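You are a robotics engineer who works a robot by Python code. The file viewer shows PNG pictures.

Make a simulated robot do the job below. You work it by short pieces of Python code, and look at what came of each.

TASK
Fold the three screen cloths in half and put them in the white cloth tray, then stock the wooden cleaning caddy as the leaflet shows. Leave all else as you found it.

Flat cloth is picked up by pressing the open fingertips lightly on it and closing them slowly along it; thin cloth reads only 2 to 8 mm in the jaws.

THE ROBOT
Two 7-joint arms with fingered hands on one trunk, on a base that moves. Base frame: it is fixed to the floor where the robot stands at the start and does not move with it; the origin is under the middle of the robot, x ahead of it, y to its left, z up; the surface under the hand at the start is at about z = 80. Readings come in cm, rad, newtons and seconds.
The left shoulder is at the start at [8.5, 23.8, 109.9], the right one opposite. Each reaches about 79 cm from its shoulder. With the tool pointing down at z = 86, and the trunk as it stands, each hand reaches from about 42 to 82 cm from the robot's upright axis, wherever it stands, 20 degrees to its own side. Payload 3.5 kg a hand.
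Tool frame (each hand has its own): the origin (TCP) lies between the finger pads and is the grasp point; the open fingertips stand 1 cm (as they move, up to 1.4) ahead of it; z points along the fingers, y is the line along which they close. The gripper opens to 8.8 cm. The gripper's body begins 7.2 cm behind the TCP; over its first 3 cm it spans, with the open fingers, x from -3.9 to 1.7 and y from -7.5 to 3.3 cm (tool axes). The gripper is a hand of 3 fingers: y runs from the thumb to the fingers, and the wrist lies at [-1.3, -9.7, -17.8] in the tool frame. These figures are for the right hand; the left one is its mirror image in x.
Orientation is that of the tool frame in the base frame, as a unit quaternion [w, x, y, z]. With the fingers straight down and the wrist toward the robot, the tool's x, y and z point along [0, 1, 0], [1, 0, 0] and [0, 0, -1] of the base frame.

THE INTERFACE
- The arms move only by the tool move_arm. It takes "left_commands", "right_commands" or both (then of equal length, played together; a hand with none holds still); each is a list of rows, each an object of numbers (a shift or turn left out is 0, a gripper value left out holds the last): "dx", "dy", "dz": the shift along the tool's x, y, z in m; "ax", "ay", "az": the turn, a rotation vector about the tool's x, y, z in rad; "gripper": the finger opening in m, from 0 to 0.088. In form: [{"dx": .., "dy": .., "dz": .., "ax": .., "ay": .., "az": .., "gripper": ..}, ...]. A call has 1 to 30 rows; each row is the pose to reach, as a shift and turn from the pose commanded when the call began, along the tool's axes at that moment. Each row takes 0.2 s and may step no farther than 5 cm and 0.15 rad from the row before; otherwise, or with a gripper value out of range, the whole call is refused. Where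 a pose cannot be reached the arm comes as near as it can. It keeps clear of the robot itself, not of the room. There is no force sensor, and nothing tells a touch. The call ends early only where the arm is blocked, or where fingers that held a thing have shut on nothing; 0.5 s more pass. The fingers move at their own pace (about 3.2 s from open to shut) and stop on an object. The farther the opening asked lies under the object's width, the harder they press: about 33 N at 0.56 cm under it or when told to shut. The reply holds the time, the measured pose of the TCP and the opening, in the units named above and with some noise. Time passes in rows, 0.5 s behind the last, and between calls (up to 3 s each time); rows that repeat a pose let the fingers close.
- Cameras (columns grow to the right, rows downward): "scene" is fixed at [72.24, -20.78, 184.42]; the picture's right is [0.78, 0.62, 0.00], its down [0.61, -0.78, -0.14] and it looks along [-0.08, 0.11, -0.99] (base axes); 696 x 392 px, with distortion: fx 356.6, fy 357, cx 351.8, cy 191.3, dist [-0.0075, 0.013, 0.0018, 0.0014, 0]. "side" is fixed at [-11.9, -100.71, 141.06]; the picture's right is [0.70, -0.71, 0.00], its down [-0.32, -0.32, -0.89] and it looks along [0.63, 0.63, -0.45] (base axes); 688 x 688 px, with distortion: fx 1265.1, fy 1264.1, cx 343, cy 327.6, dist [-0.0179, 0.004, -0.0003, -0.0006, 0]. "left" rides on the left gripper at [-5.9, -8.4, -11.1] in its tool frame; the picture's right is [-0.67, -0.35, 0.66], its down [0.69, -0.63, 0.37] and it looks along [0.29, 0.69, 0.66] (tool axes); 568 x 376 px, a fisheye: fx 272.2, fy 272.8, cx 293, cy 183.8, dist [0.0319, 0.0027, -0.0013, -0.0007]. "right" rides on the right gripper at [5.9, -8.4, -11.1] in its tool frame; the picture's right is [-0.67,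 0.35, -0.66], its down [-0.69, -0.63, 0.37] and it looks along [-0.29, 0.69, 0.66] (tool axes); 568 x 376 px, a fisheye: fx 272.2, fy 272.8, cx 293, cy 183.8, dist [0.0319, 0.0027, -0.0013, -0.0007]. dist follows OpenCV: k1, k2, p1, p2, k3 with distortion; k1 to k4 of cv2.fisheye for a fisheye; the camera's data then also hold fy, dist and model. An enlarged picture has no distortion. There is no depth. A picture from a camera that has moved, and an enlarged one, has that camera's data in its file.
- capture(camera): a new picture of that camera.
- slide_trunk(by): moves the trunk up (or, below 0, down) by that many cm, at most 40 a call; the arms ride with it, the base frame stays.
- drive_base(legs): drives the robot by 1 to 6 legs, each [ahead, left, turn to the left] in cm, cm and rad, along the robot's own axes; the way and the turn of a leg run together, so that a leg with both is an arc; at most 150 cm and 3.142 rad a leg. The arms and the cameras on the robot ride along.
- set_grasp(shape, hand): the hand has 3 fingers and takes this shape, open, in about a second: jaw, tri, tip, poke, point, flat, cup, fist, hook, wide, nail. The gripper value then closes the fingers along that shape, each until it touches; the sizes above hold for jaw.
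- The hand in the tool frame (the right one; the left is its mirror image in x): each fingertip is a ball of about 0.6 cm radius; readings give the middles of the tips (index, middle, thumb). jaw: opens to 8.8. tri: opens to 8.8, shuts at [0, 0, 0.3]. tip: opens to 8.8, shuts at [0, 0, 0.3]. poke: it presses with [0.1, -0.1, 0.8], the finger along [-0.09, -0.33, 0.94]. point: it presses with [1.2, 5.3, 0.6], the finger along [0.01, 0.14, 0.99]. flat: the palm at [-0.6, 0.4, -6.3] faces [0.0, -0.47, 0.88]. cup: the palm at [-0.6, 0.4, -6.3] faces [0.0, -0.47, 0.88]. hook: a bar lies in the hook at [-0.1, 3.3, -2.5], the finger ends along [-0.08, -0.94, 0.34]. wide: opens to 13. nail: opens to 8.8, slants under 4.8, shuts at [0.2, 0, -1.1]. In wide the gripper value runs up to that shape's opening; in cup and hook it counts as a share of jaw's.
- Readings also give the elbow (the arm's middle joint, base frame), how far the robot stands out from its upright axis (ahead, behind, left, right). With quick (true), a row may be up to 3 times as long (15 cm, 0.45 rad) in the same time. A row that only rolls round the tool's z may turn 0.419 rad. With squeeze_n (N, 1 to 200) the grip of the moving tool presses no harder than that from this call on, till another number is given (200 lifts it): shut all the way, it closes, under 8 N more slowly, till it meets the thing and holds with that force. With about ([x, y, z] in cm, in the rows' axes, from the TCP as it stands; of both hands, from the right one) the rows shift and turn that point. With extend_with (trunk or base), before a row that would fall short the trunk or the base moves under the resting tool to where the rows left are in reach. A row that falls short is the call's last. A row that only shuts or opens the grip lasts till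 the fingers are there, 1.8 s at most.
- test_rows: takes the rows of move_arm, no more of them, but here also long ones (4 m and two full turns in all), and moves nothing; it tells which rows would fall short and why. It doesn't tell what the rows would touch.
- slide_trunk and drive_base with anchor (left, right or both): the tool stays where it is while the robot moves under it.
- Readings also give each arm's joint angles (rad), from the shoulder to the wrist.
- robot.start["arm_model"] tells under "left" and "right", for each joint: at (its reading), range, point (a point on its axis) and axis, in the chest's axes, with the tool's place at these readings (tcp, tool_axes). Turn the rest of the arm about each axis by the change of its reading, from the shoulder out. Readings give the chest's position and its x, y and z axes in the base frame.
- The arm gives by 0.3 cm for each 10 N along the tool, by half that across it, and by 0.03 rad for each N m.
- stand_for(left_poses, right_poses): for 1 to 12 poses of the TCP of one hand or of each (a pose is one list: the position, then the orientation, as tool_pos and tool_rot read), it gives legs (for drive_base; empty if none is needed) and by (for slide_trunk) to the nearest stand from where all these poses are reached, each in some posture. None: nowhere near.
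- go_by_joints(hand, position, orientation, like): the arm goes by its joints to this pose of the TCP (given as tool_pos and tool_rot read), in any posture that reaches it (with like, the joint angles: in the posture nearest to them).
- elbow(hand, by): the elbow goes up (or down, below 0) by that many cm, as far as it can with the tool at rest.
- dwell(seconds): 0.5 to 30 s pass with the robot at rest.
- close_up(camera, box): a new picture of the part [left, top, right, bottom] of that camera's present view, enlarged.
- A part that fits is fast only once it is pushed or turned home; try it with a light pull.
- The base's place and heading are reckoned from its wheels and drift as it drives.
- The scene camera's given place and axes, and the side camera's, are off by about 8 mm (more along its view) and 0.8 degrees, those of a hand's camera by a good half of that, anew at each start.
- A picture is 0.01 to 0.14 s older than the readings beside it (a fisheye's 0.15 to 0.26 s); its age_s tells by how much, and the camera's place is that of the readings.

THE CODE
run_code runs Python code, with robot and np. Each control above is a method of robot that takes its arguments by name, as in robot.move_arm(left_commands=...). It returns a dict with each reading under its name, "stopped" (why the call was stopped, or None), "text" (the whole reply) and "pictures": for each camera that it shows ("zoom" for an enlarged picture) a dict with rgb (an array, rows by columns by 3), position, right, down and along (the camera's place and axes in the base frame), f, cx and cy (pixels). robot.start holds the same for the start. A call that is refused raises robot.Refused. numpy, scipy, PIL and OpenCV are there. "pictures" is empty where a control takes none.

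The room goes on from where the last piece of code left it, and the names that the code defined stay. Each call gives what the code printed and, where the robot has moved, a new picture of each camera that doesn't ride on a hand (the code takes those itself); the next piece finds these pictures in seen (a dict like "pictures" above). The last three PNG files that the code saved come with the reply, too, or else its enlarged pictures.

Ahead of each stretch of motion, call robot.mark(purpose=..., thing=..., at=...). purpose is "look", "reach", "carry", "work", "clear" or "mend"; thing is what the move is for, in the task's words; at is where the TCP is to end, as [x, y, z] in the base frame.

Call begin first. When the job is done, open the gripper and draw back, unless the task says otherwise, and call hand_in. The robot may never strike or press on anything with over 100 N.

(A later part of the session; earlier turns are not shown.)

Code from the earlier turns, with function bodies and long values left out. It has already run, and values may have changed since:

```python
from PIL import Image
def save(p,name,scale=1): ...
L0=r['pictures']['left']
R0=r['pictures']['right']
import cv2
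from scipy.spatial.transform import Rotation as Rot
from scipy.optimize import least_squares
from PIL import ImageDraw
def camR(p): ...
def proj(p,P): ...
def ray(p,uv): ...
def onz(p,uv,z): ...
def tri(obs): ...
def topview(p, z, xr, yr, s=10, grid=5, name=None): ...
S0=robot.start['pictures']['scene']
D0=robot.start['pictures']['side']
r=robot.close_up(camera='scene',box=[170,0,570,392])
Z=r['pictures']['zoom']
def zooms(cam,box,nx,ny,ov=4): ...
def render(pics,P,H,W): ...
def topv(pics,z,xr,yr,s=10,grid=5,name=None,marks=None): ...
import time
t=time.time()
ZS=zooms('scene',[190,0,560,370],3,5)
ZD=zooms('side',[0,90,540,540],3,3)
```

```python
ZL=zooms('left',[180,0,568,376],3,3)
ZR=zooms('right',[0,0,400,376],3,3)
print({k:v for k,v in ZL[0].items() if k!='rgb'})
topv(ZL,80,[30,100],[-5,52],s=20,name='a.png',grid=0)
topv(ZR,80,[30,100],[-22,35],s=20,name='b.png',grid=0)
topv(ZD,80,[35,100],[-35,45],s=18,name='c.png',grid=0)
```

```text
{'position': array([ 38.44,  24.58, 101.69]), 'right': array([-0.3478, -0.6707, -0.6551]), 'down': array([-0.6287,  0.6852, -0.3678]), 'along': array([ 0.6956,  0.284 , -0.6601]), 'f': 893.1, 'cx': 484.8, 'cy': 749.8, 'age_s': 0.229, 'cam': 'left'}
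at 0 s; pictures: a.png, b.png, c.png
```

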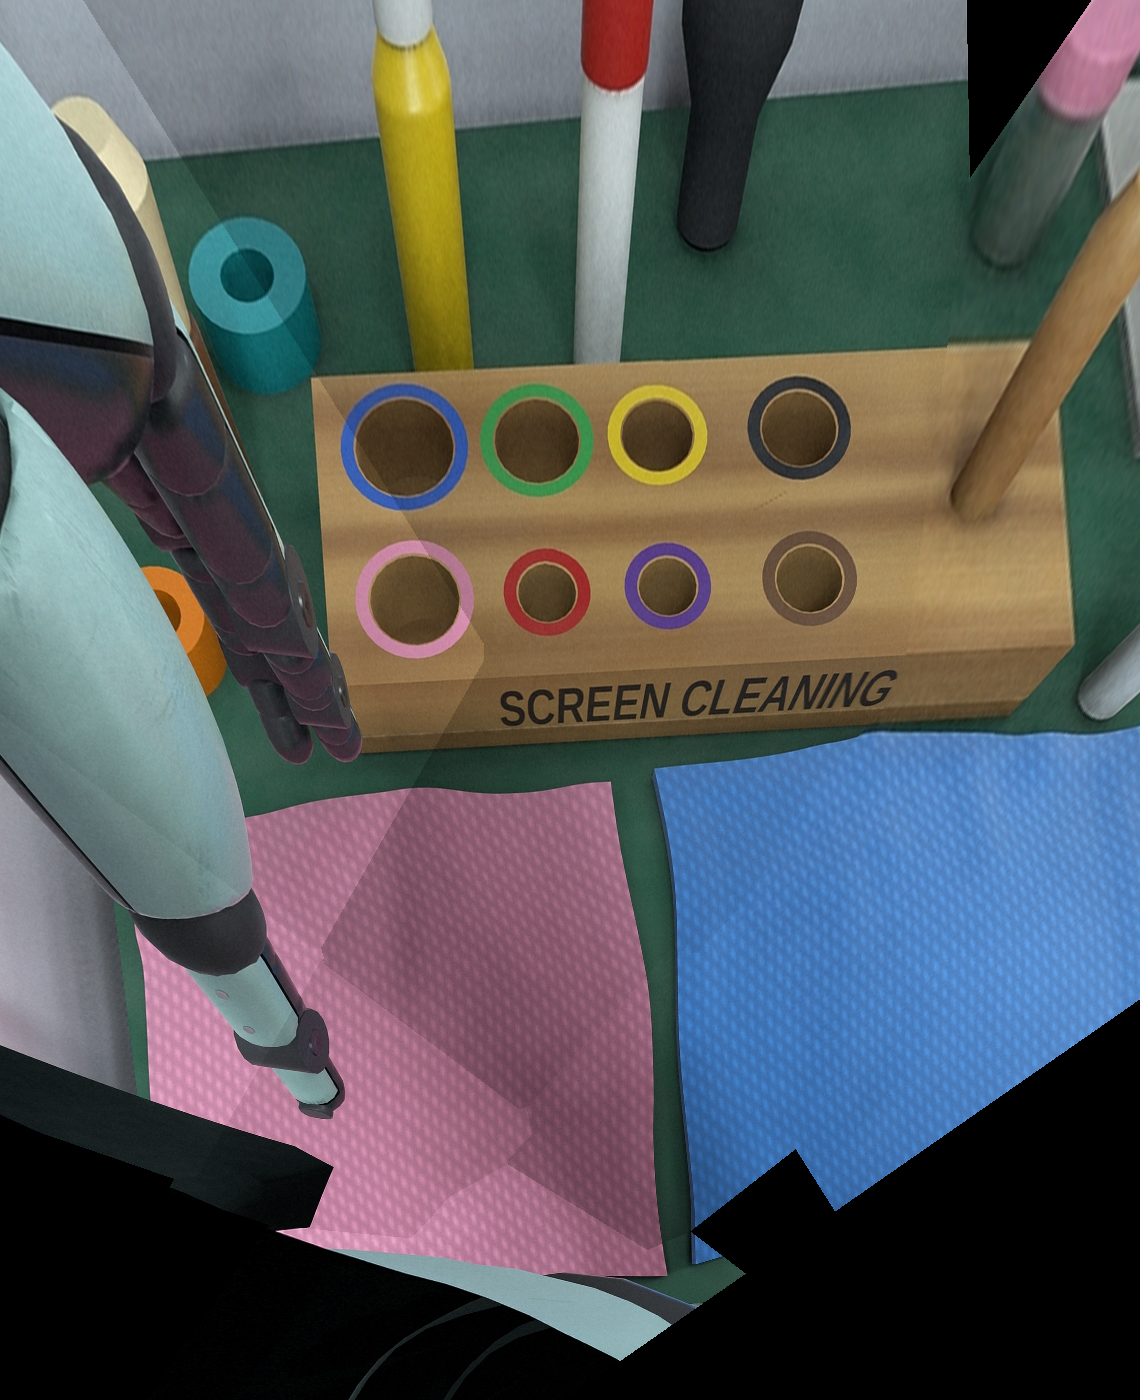

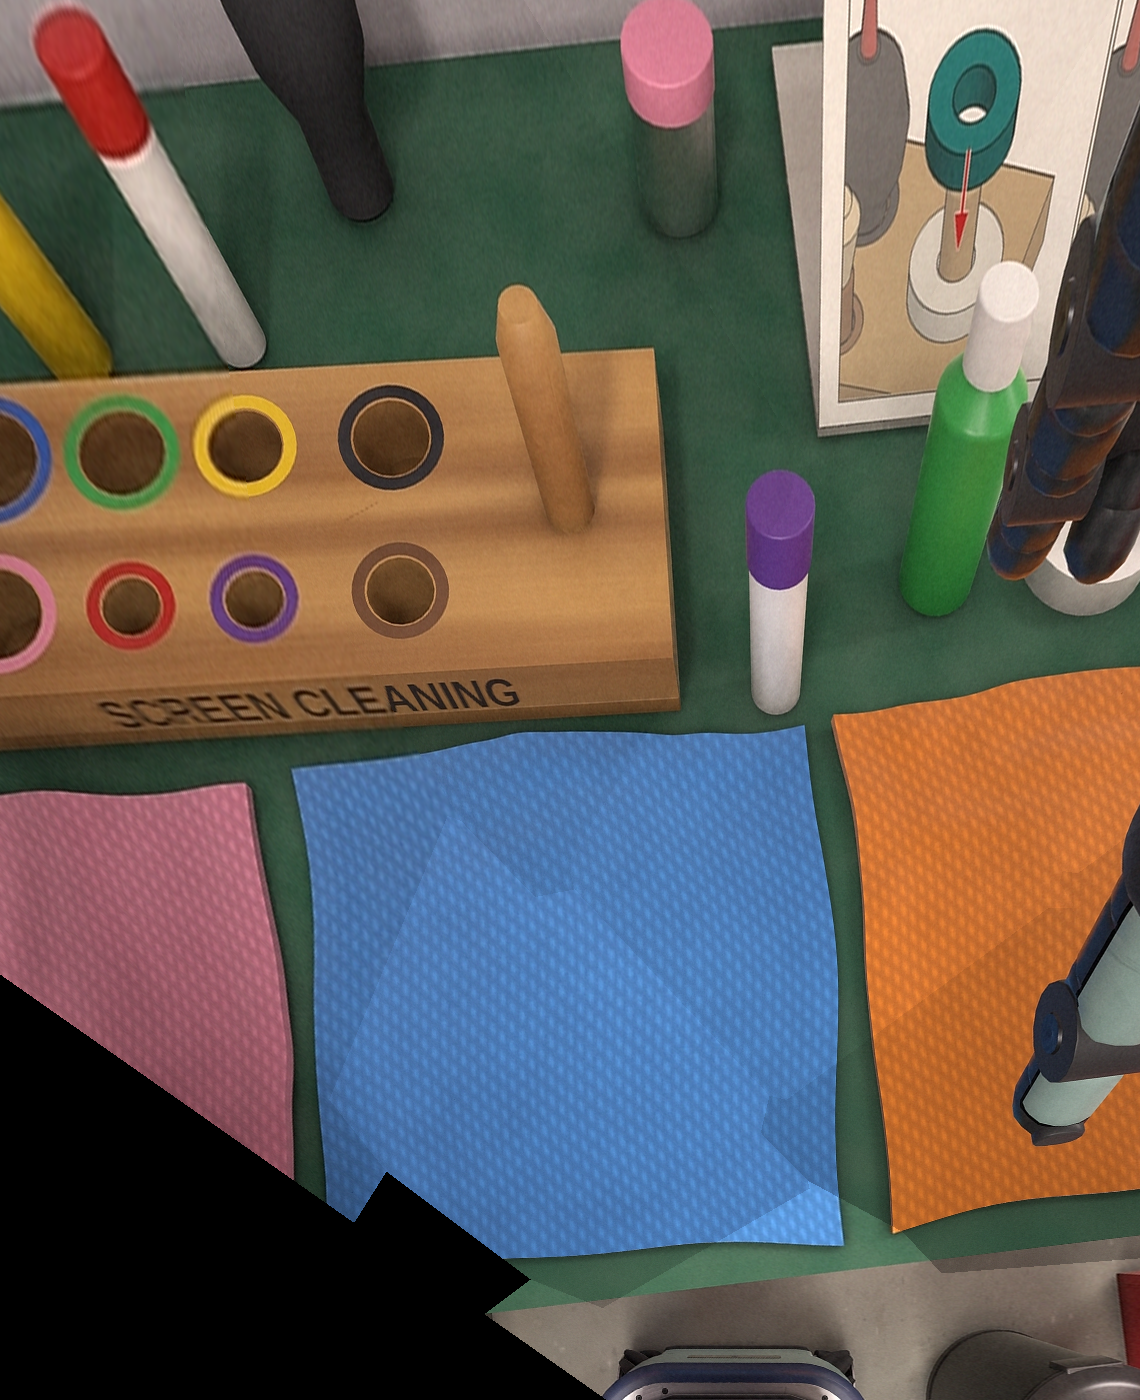

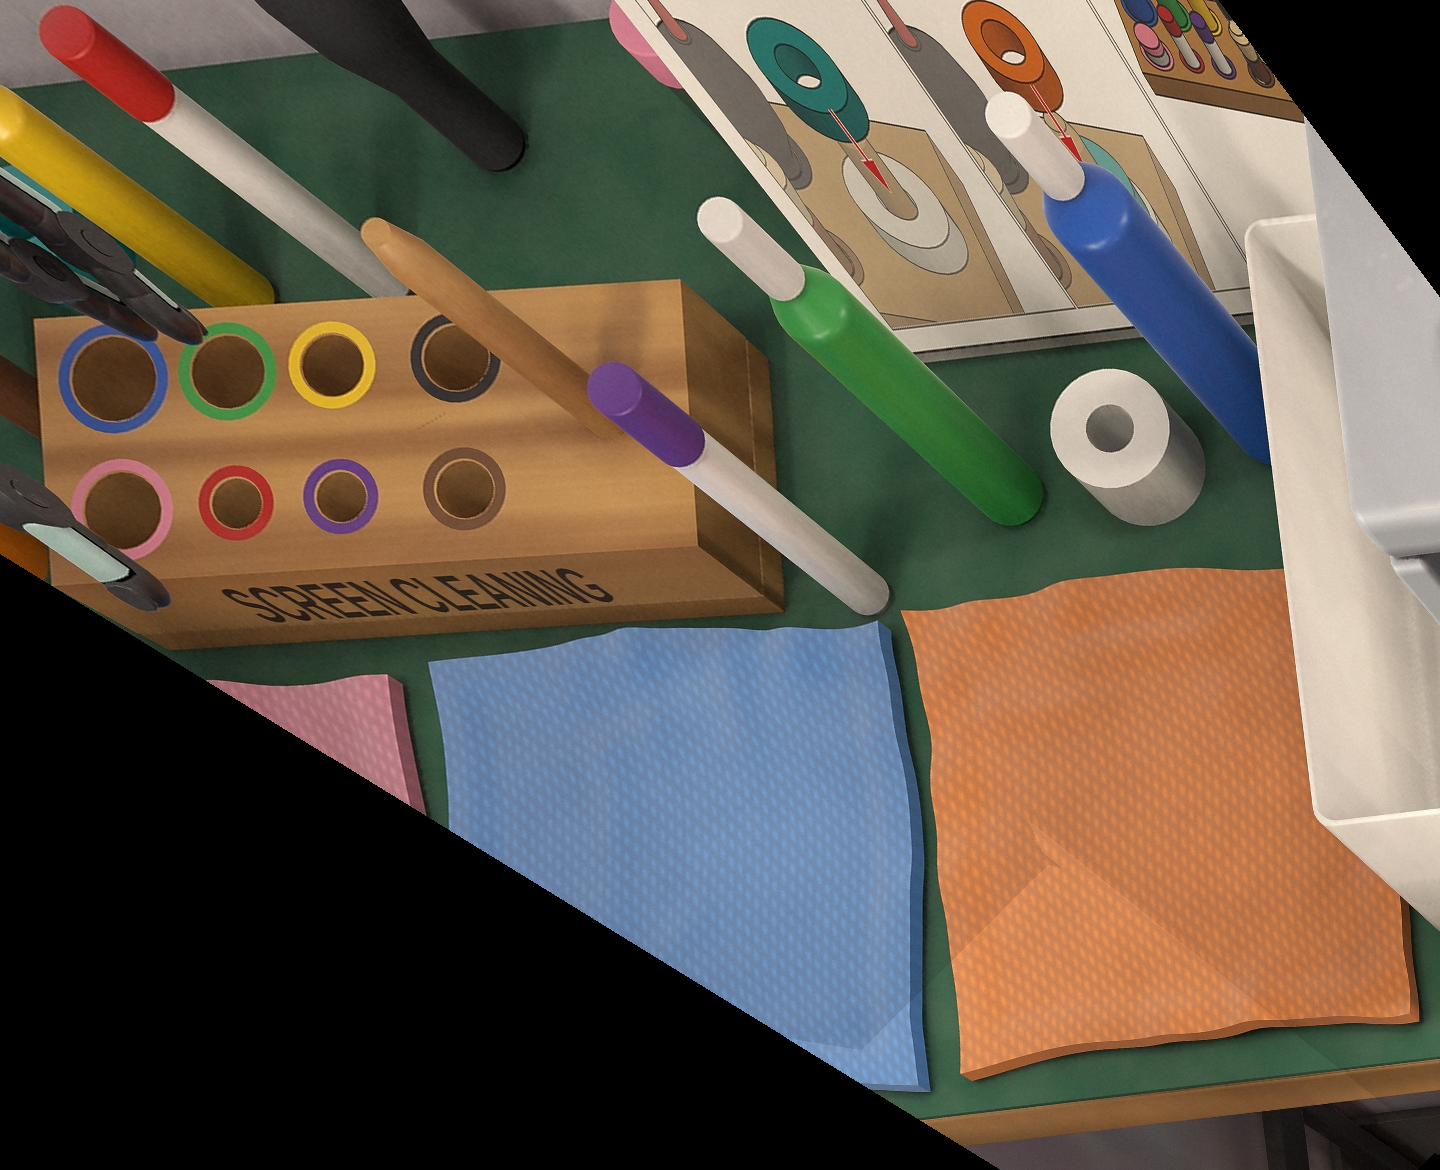

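```python
OBS=[]  # (cam, pic(nominal pose), name, dir in camera frame, sigma rad)
def addtop(cam,p,xt,yl,s,d,z=80,sig=0.06):
    for n,(u,v) in d.items():
        P=np.array([xt-v/s,yl-u/s,z]); o=np.array(p['position']); w=P-o; L=np.linalg.norm(w)
        OBS.append((cam,{'position':o.copy(),'R':camR(p)},n,camR(p)@(w/L),sig/L))
def addpix(cam,p,d,sigpx=1.0):
    for n,uv in d.items():
        OBS.append((cam,{'position':np.array(p['position']),'R':camR(p)},n,camR(p)@ray(p,uv),sigpx/p['f']))
addtop('scene',S0,100,52,20,dict(hblue=(434.5,502.5),hgreen=(557,494),hyellow=(669.5,486.5),hblack=(802,477),hpink=(444.5,644),hred=(567,636),hpurple=(679.5,628),hbrown=(812.5,619),
 cFL=(348,438),cFR=(1045,390),cNL=(368.5,726),cNR=(1064,679),peg=(935,541),pFR=(654,757),bFL=(698,743),pNR=(713,1260),bNL=(738,1249),pFL=(160,818),
 red=(574,299),yellow=(398,318),jar=(1053,152),teal=(285,288)))
addtop('scene',S0,100,0,20,dict(purple=(104,665),green=(270,545),white=(434,511),blue=(591,461),bFR=(157,699),oFL=(184,690),oFR=(684,623),oNR=(744,1131),oNL=(245,1195)))
addtop('left',L0,100,52,20,dict(hblue=(404.5,446),hgreen=(537,440),hyellow=(657.5,435),hblack=(799.5,427.5),hpink=(414.5,599),hred=(547,592),hpurple=(668,586),hbrown=(810,578),cFL=(312,378),cNR=(1074,643),teal=(247,275),pFR=(611,782),bFL=(656,769),pNR=(667,1275),bNL=(696,1263)))
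addtop('right',R0,100,35,20,dict(hgreen=(121.5,451.5),hyellow=(245,445.5),hblack=(391,437.5),hred=(131,605),hpurple=(254.5,598),hbrown=(400,590.5),cFR=(654,348),cNR=(677,658),peg=(517,305),purple=(781,503),green=(1009,290),jar=(667,43),red=(70,43),pFR=(246,783),bFL=(292,769),bFR=(805,726),oFL=(835,715),bNR=(843,1245),oNL=(894,1232)))
addtop('side',D0,100,45,18,dict(hblue=(113.5,378),hgreen=(227.5,371),hyellow=(332,365),hblack=(455,357),hpink=(122,510),hred=(236,503),hpurple=(341,496.5),hbrown=(464.5,488.5),cFL=(34,319),cFR=(680,279),cNR=(697,546),peg=(376,234),purple=(614,389),green=(720,219),blue=(1008,113),white=(1110,428),red=(66,32),pFR=(387,674),bFL=(429,662),bFR=(878,621),oFL=(901,610),oNL=(961,1073),oNR=(1410,1015),bNR=(918,1085)))
CAMS=['scene','side','left','right']
KNOWN={}
PLANES=[(['hblue','hgreen','hyellow','hblack','hpink','hred','hpurple','hbrown','cFL','cFR','cNL','cNR'],0.03),(['pFR','bFL','pNR','bNL','pFL','bFR','oFL','oFR','oNR','oNL','bNR'],0.06)]
CORR={c:np.zeros(6) for c in CAMS}; PTS={}
def BA(verbose=True):
    names=sorted({o[2] for o in OBS}-set(KNOWN)); idx={n:i for i,n in enumerate(names)}
    x0=[CORR[c] for c in CAMS]
    for n in names:
        if n in PTS: x0.append(PTS[n]); continue
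        o=[o for o in OBS if o[2]==n][0]; v=o[1]['R'].T@o[3]; x0.append(o[1]['position']+v*(83-o[1]['position'][2])/v[2])
    x0=np.concatenate(x0)
    ci=np.array([CAMS.index(o[0]) for o in OBS]); Rs=np.array([o[1]['R'] for o in OBS]); Os=np.array([o[1]['position'] for o in OBS]); Ds=np.array([o[3] for o in OBS]); Ss=np.array([o[4] for o in OBS])
    kn=list(KNOWN); pi=np.array([idx[o[2]] if o[2] in idx else len(names)+kn.index(o[2]) for o in OBS]); KP=np.array([KNOWN[k] for k in kn]).reshape(-1,3)
    def f(x,full=False):
        C=x[:24].reshape(4,6); P=np.vstack([x[24:].reshape(-1,3),KP])
        X=np.einsum('nij,nj->ni',Rs,P[pi]-Os)-C[ci,3:]
        X=Rot.from_rotvec(C[ci,:3]).apply(X); L=np.linalg.norm(X,axis=1)
        e=(X/L[:,None]-Ds)
        if full: return np.linalg.norm(e,axis=1)*L
        r=[(e/Ss[:,None]).ravel()]
        for i in range(4):
            k=1 if i<2 else 0.55
            r+= [C[i,:3]/(0.011*k),C[i,3:]/(np.array([.6,.6,1.0])*k)]
        for g,s in PLANES:
            z=np.array([P[idx[n],2] for n in g if n in idx]); r.append((z-z.mean())/s)
        return np.concatenate(r)
    s=least_squares(f,x0,loss='soft_l1',f_scale=2,x_scale='jac')
    for i,c in enumerate(CAMS): CORR[c]=s.x[6*i:6*i+6]
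    for n in names: PTS[n]=s.x[24+3*idx[n]:27+3*idx[n]]
    e=f(s.x,True)
    if verbose:
        cov=np.linalg.pinv(s.jac.T@s.jac); sd=np.sqrt(np.diag(cov))
        for c in CAMS: print(c,np.degrees(CORR[c][:3]).round(2),CORR[c][3:].round(2))
        for n in names: print(n,PTS[n].round(2),sd[24+3*idx[n]:27+3*idx[n]].round(2))
        print('rms',np.sqrt((e**2).mean()),'big',[(o[0],o[2],round(v,2)) for o,v in zip(OBS,e) if v>0.12])
def fix(p,cam=None):
    cam=cam or p['cam']; c=CORR[cam]; R=camR(p); q=dict(p)
    q['position']=np.array(p['position'])+R.T@c[3:]
    R2=Rot.from_rotvec(c[:3]).as_matrix()@R
    q['right'],q['down'],q['along']=R2; return q
BA()
def quatR(q): return Rot.from_quat([q[1],q[2],q[3],q[0]]).as_matrix()
def tips(r,h): return np.array(r[h+'_tool_pos'])+np.array(r[h+'_fingertips'])@quatR(r[h+'_tool_rot']).T
def zoomat(cam,P,half,p0):
    uv=proj(fix(p0,cam),P)[0]; h,w=p0['rgb'].shape[:2]
    hw=half*max(1,w/h)
    b=[int(max(0,uv[0]-hw)),int(max(0,uv[1]-half)),int(min(w,uv[0]+hw)),int(min(h,uv[1]+half))]
    p=robot.close_up(camera=cam,box=b)['pictures']['zoom']; p['cam']=cam; return p
def overlay(p,Ps,rad=0.6,scale=1,fixed=True):
    q=fix(p) if fixed else p
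    im=Image.fromarray(np.asarray(p['rgb']).astype('uint8')); 
    if scale!=1: im=im.resize((int(im.width*scale),int(im.height*scale)),Image.LANCZOS)
    d=ImageDraw.Draw(im)
    for P in np.atleast_2d(Ps):
        u,v=(proj(q,P)[0]+.5)*scale-.5; rr=rad*q['f']/((P-q['position'])@camR(q)[2])*scale
        d.ellipse([u-rr,v-rr,u+rr,v+rr],outline=(255,0,0)); d.point((u,v),fill=(255,255,0))
    return im
def sheet(ims,name,cols=2):
    w=max(i.width for i in ims); h=max(i.height for i in ims); rows=(len(ims)+cols-1)//cols
    S=Image.new('RGB',(w*cols,h*rows))
    for k,i in enumerate(ims): S.paste(i,((k%cols)*w,(k//cols)*h))
    S.save(name)
TL=tips(robot.start,'left'); TR=tips(robot.start,'right')
zz=[zoomat('scene',TL.mean(0),33,S0),zoomat('scene',TR.mean(0),33,S0),zoomat('left',TL.mean(0),110,L0),zoomat('right',TR.mean(0),110,R0)]
sheet([overlay(z,np.vstack([TL,TR])) for z in zz],'a.png')
zd=zoomat('side',TR.mean(0),90,D0); overlay(zd,TR).save('b.png')
```

```text
scene [-1.14  0.   -0.2 ] [ 0.16 -0.4   1.11]
side [ 0.16  0.18 -0.15] [ 0.25  0.41 -0.13]
left [-0.33 -0.34  0.17] [-0.36  0.1  -0.78]
right [-0.03 -0.32  0.13] [0.13 0.12 0.96]
bFL [61.48 18.96 80.45] [0.4  0.28 0.4 ]
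bFR [63.62 -5.81 80.5 ] [0.38 0.26 0.39]
bNL [36.34 17.09 80.52] [0.35 0.27 0.4 ]
bNR [38.48 -7.64 80.45] [0.32 0.24 0.4 ]
blue [ 75.05 -26.69  89.9 ] [0.41 0.32 0.37]
cFL [76.61 35.06 82.72] [0.49 0.36 0.39]
cFR [78.76  1.13 82.71] [0.45 0.27 0.39]
cNL [62.61 34.22 82.72] [0.43 0.35 0.39]
cNR [64.82  0.24 82.72] [0.39 0.26 0.39]
green [ 71.33 -12.23  89.22] [0.4  0.27 0.37]
hblack [74.62 12.91 82.72] [0.44 0.28 0.39]
hblue [73.49 30.87 82.73] [0.46 0.34 0.39]
hbrown [67.74 12.47 82.72] [0.41 0.27 0.39]
hgreen [73.87 24.88 82.73] [0.46 0.31 0.39]
hpink [66.6  30.46 82.73] [0.43 0.33 0.39]
hpurple [67.34 18.96 82.72] [0.42 0.29 0.39]
hred [66.98 24.45 82.73] [0.43 0.3  0.39]
hyellow [74.2  19.4  82.72] [0.45 0.3  0.39]
jar [90.02  0.38 83.99] [0.51 0.29 0.41]
oFL [64.1  -7.2  80.55] [0.38 0.26 0.4 ]
oFR [ 67.34 -31.86  80.48] [0.39 0.34 0.4 ]
oNL [ 39.09 -10.1   80.49] [0.32 0.25 0.4 ]
oNR [ 42.25 -34.75  80.5 ] [0.33 0.33 0.39]
pFL [57.83 45.95 80.48] [0.44 0.41 0.4 ]
pFR [60.79 21.2  80.45] [0.4  0.29 0.4 ]
pNR [35.74 18.46 80.46] [0.35 0.28 0.4 ]
peg [71.54  4.94 88.66] [0.41 0.26 0.37]
purple [65.79 -4.4  87.65] [0.38 0.25 0.37]
red [82.75 21.82 87.63] [0.49 0.31 0.38]
teal [84.05 38.82 81.45] [0.53 0.38 0.41]
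white [ 72.89 -19.6   81.34] [0.41 0.3  0.4 ]
yellow [81.94 30.13 87.37] [0.47 0.28 0.15]
rms 0.029896448476274193 big [('right', 'cNR', np.float64(0.13))]
Traceback (most recent call last):
  File "code7", line 81, in <module>
    sheet([overlay(z,np.vstack([TL,TR])) for z in zz],'a.png')
           ~~~~~~~^^^^^^^^^^^^^^^^^^^^^^
  File "code7", line 72, in overlay
    d.ellipse([u-rr,v-rr,u+rr,v+rr],outline=(255,0,0)); d.point((u,v),fill=(255,255,0))
    ~~~~~~~~~^^^^^^^^^^^^^^^^^^^^^^^^^^^^^^^^^^^^^^^^^
ValueError: x1 must be greater than or equal to x0
at 0 s; pictures: 055_zoom.png, 056_zoom.png, 057_zoom.png
```

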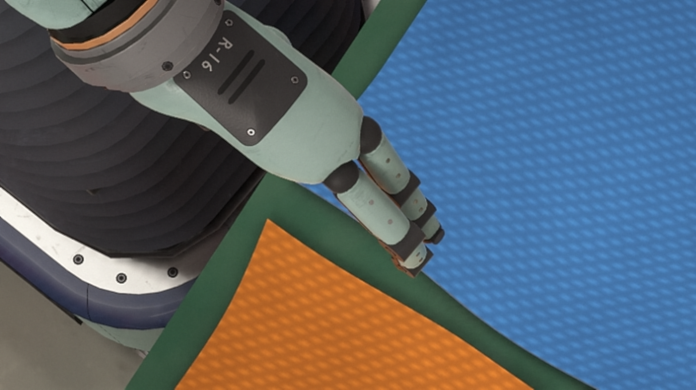

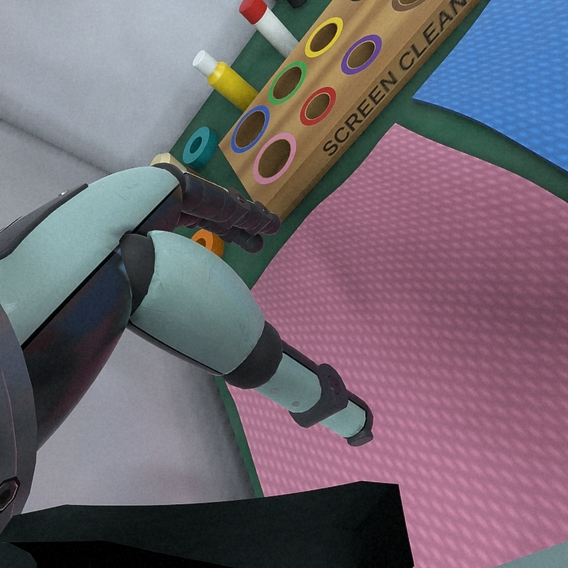

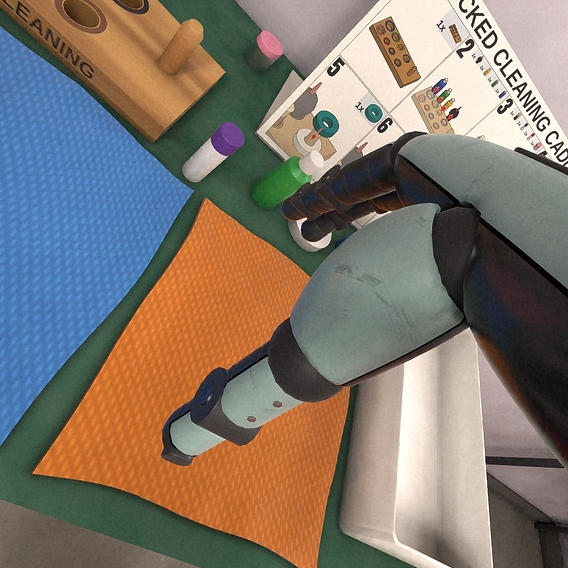

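```python
def overlay(p,Ps,rad=0.6,scale=1,fixed=True):
    q=fix(p) if fixed else p
    im=Image.fromarray(np.asarray(p['rgb']).astype('uint8')); 
    if scale!=1: im=im.resize((int(im.width*scale),int(im.height*scale)),Image.LANCZOS)
    d=ImageDraw.Draw(im)
    for P in np.atleast_2d(Ps):
        dep=((P-q['position'])@camR(q)[2])
        if dep<1: continue
        u,v=(proj(q,P)[0]+.5)*scale-.5; rr=rad*q['f']/dep*scale
        d.ellipse([u-rr,v-rr,u+rr,v+rr],outline=(255,0,0)); d.point((u,v),fill=(255,255,0))
    return im
def cropat(p,P,half=60,scale=4,Ps=None,rad=0.6):
    q=fix(p); u,v=proj(q,P)[0]; u0,v0=int(u-half),int(v-half)
    im=overlay(p,Ps if Ps is not None else [P],rad,scale).crop((u0*scale,v0*scale,(u0+2*half)*scale,(v0+2*half)*scale))
    d=ImageDraw.Draw(im); d.text((3,3),f'{p["cam"]} origin {u0},{v0} x{scale}',fill=(255,255,0)); return im
zd=zoomat('side',TR.mean(0),90,D0)
ims=[cropat(zz[0],TL[0],45,4,TL),cropat(zz[0],TL[2],45,4,TL),cropat(zz[1],TR[0],45,4,TR),
     cropat(zz[2],TL[0],45,4,TL),cropat(zz[2],TL[2],45,4,TL),cropat(zz[3],TR[0],45,4,TR),cropat(zz[3],TR[2],45,4,TR)]
sheet(ims,'a.png',3)
overlay(zd,TR,scale=1.5).save('b.png')
for z,T in [(zz[0],TL),(zz[1],TR),(zz[2],TL),(zz[3],TR),(zd,TR)]: print(proj(fix(z),T).round(1).tolist())
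```

```text
[[398.1, 245.9], [415.6, 227.9], [240.5, 121.3]]
[[422.7, 234.3], [403.6, 262.7], [229.0, 99.3]]
[[269.7, 216.4], [254.5, 235.2], [357.1, 409.4]]
[[301.4, 211.3], [320.2, 231.1], [202.6, 434.9]]
[[436.2, 306.6], [475.2, 323.3], [92.2, 416.7]]
at 0 s; pictures: a.png, b.png
```

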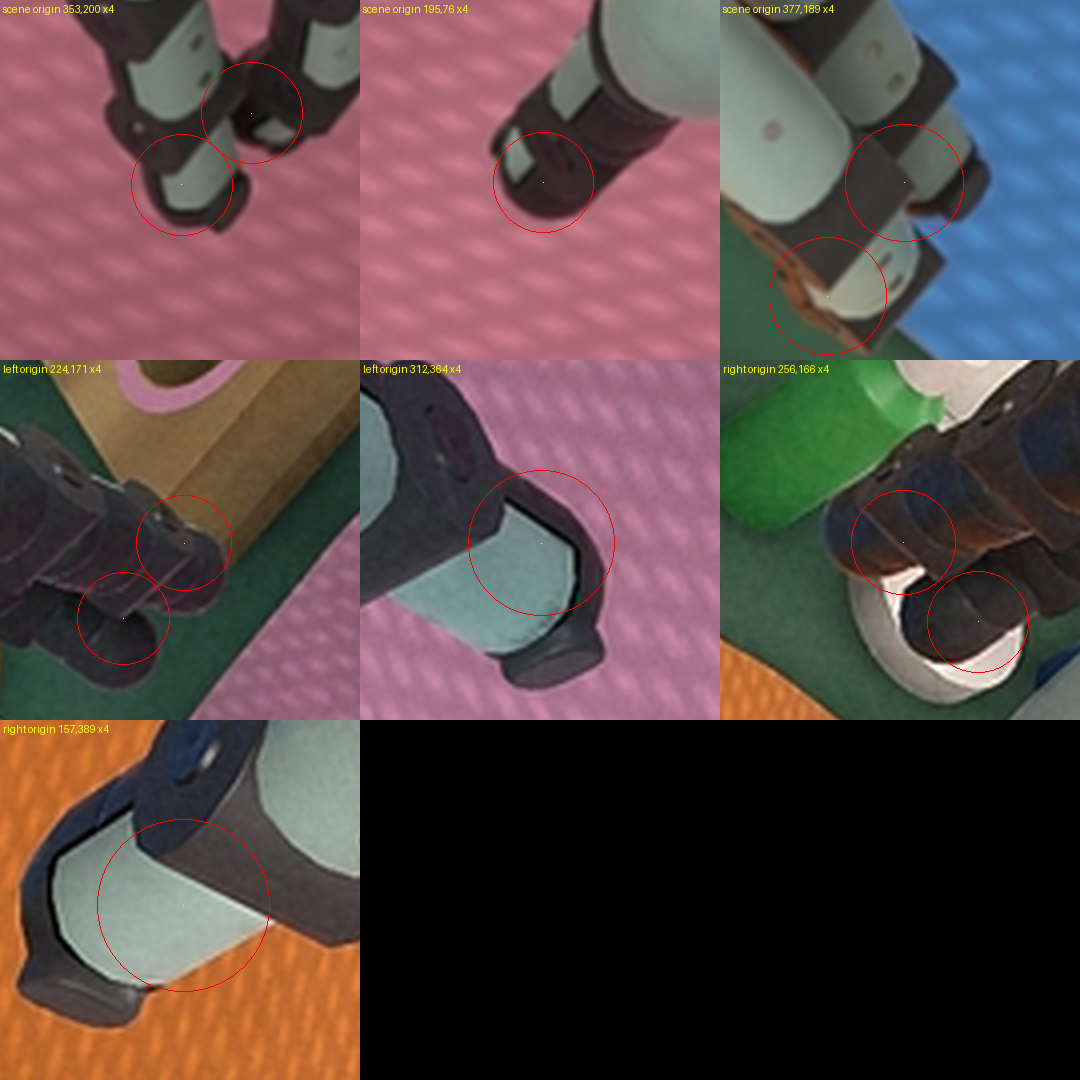

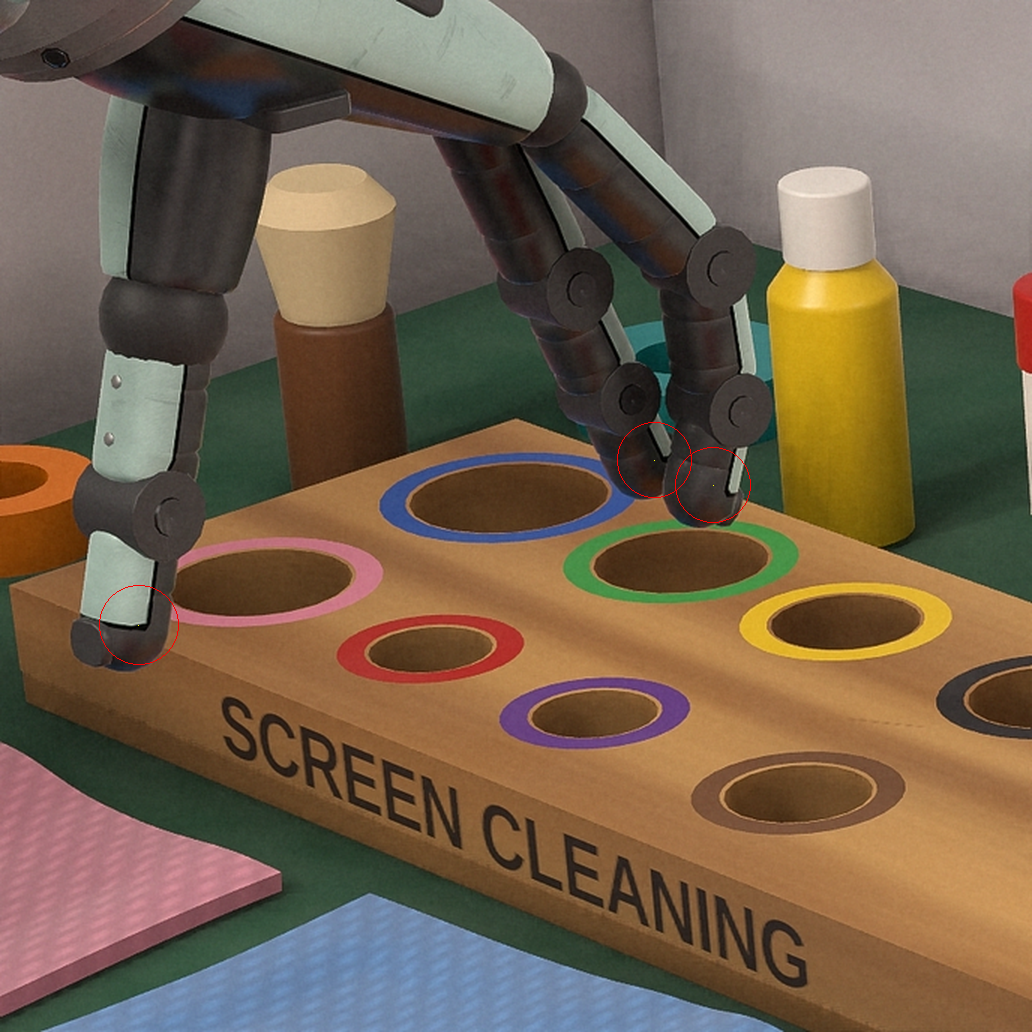

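```python
for i,n in enumerate('imt'): KNOWN['L0'+n]=TL[i]; KNOWN['R0'+n]=TR[i]
addpix('side',zd,dict(R0t=(130/1.5,632/1.5),R0i=(647/1.5,461/1.5),R0m=(704/1.5,490/1.5)),4)
addpix('left',zz[2],dict(L0i=(270.7,224.7),L0m=(253.5,243.5),L0t=(355.7,421.5)),2.5)
addpix('right',zz[3],dict(R0i=(293,209),R0m=(312.2,230.5),R0t=(183.2,437.7)),2.5)
addpix('scene',zz[0],dict(L0i=(403,245),L0t=(243.2,119.7)),3)
addpix('scene',zz[1],dict(R0i=(429.5,232.7)),3)
BA()
FS=[fix(p) for p in ZS]; FD=[fix(p) for p in ZD]
topv(FS,80.4,[30,100],[-58,52],s=13,name='a.png',grid=5)
```

```text
scene [-1.07 -0.05 -0.25] [-0.12 -0.4   1.12]
side [ 0.1   0.13 -0.14] [0.24 0.39 0.14]
left [-0.32 -0.4   0.09] [-0.34 -0.32 -0.95]
right [ 0.04 -0.15  0.12] [0.57 0.15 1.02]
bFL [61.49 18.61 80.74] [0.09 0.08 0.1 ]
bFR [63.6  -6.08 80.79] [0.09 0.08 0.09]
bNL [36.44 16.76 80.81] [0.08 0.08 0.1 ]
bNR [38.56 -7.91 80.74] [0.08 0.08 0.1 ]
blue [ 74.94 -26.9   90.15] [0.13 0.12 0.11]
cFL [76.58 34.64 83.01] [0.13 0.12 0.1 ]
cFR [78.68  0.83 82.99] [0.12 0.09 0.1 ]
cNL [62.63 33.81 83.01] [0.11 0.12 0.1 ]
cNR [ 6.479e+01 -5.000e-02  8.300e+01] [0.09 0.07 0.09]
green [ 71.26 -12.48  89.47] [0.1  0.09 0.09]
hblack [74.57 12.57 83.  ] [0.11 0.09 0.1 ]
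hblue [73.47 30.47 83.02] [0.12 0.11 0.1 ]
hbrown [67.73 12.14 83.  ] [0.09 0.08 0.09]
hgreen [73.84 24.5  83.01] [0.12 0.1  0.1 ]
hpink [66.61 30.06 83.01] [0.11 0.1  0.1 ]
hpurple [67.33 18.6  83.01] [0.1  0.08 0.09]
hred [66.98 24.08 83.01] [0.1  0.09 0.1 ]
hyellow [74.16 19.04 83.  ] [0.11 0.09 0.1 ]
jar [89.94  0.09 84.19] [0.16 0.11 0.14]
oFL [64.07 -7.47 80.84] [0.09 0.08 0.1 ]
oFR [ 67.27 -32.06  80.77] [0.13 0.14 0.11]
oNL [ 39.16 -10.35  80.77] [0.08 0.07 0.1 ]
oNR [ 42.27 -34.91  80.79] [0.11 0.14 0.1 ]
pFL [57.88 45.5  80.77] [0.13 0.15 0.11]
pFR [60.81 20.85 80.74] [0.09 0.08 0.1 ]
pNR [35.84 18.13 80.75] [0.09 0.08 0.1 ]
peg [71.48  4.62 88.93] [0.1  0.08 0.09]
purple [65.75 -4.69 87.92] [0.09 0.07 0.09]
red [82.68 21.45 87.89] [0.13 0.11 0.11]
teal [84.01 38.39 81.72] [0.16 0.14 0.14]
white [ 72.81 -19.83  81.64] [0.12 0.11 0.12]
yellow [82.57 33.16 81.11] [0.14 0.1  0.06]
rms 0.041394333040682615 big [('right', 'cNR', np.float64(0.14)), ('right', 'R0t', np.float64(0.13)), ('scene', 'L0i', np.float64(0.15))]
at 0 s; pictures: a.png
```

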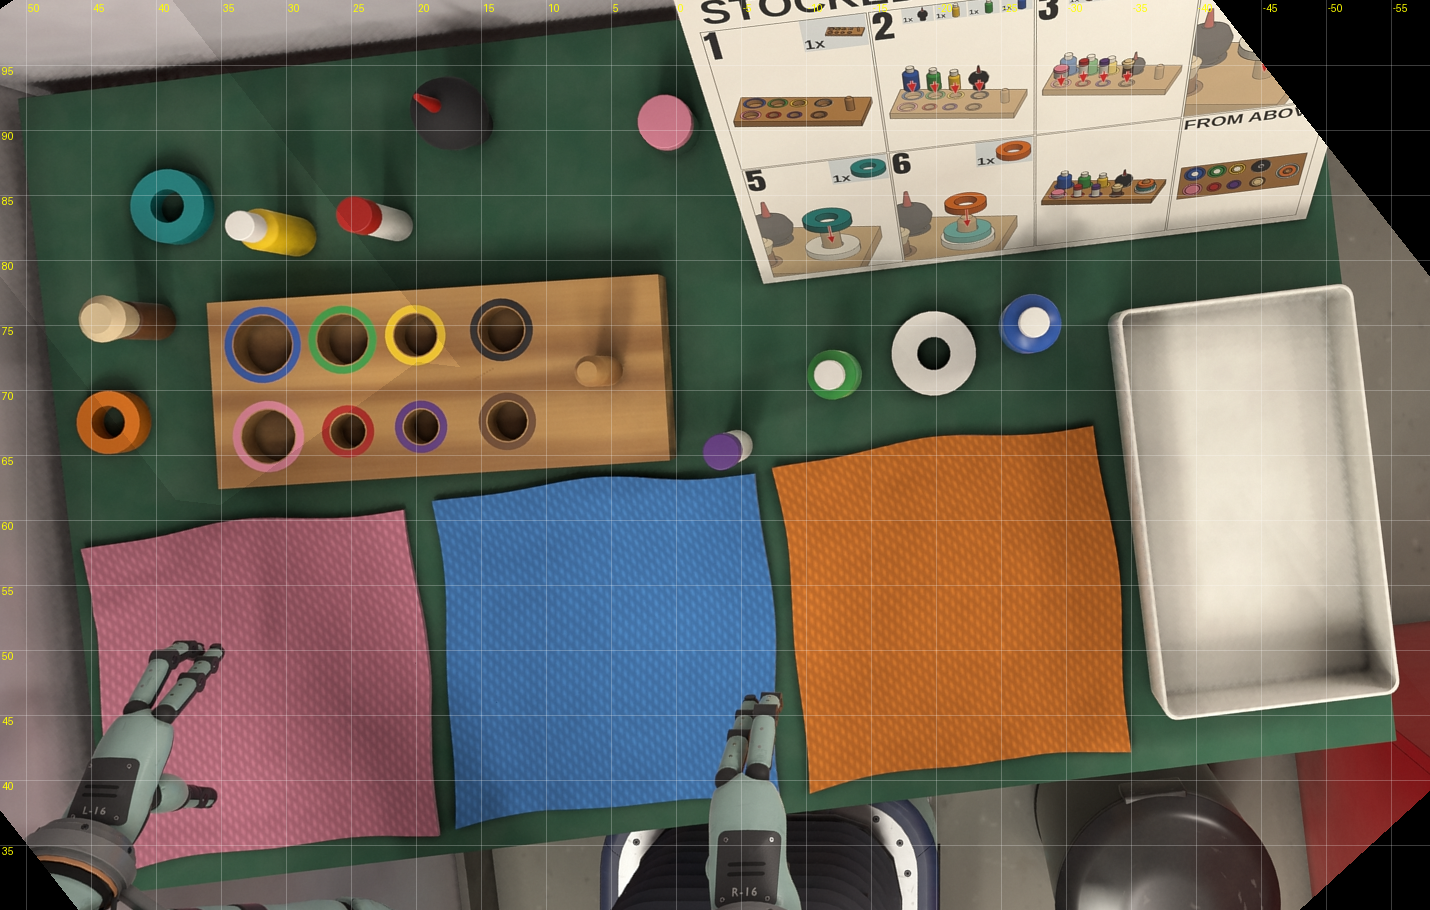

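```python
FS0=fix(S0,'scene'); FD0=fix(D0,'side')
def tvray(p,cam,xt,yl,s,uv,z=80):
    P=np.array([xt-uv[1]/s,yl-uv[0]/s,z]); return proj(p,P)[0]
def onvert(p,uv,xy):
    v=ray(p,uv); o=p['position']; t=((np.array(xy[:2])-o[:2])@v[:2])/(v[:2]@v[:2]); return o+t*v
print('caddy bottom',onvert(FD0,tvray(D0,'side',100,45,18,(783,610)),PTS['cNR']))
print('caddy seam',onvert(FD0,tvray(D0,'side',100,45,18,(762,594)),PTS['cNR']))
print('cloth bottom',onvert(FD0,tvray(D0,'side',100,45,18,(930,1091)),PTS['bNR']),onvert(FD0,tvray(D0,'side',100,45,18,(1419,1021)),PTS['oNR']))
# tray rim corners
for a,b in [((1322,819),(806,1073)),((1251,226),(729,447))]:
    print('tray',tri([(FD0,tvray(D0,'side',100,45,18,a)),(FS0,tvray(S0,'scene',100,0,20,b))]))
for b in [(806,1073),(729,447),(1085,405),(1159,1034)]: print(onz(FS0,tvray(S0,'scene',100,0,20,b),85.5))
topv(FS0,0,[-70,110],[-130,90],s=5,name='a.png',grid=10)
r=robot.close_up(camera='scene',box=[0,100,340,392]); save(r['pictures']['zoom'],'b.png',1.8)
r=robot.close_up(camera='scene',box=[150,0,400,190]); save(r['pictures']['zoom'],'c.png',1.8)
```

```text
caddy bottom [ 6.48020841e+01 -5.91413445e-02  8.03237017e+01]
caddy seam [ 6.48029981e+01 -5.98353185e-02  8.10026898e+01]
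cloth bottom [38.58886265 -7.92563586 80.27388964] [ 42.30271384 -34.93539642  80.39863709]
tray (array([ 46.63260708, -36.97571155,  86.58538985]), [np.float64(0.002025294440573947), np.float64(0.0020252944405865867)])
tray (array([ 75.6583604 , -33.5098656 ,  86.52619043]), [np.float64(0.003908009362372155), np.float64(0.0039080093623541185)])
[ 46.3517424  -37.16278385  85.5       ]
[ 75.69655681 -33.64554727  85.5       ]
[ 77.56757194 -50.2094469   85.5       ]
[ 48.16789298 -53.62471155  85.5       ]
at 0 s; pictures: a.png, b.png, c.png
```

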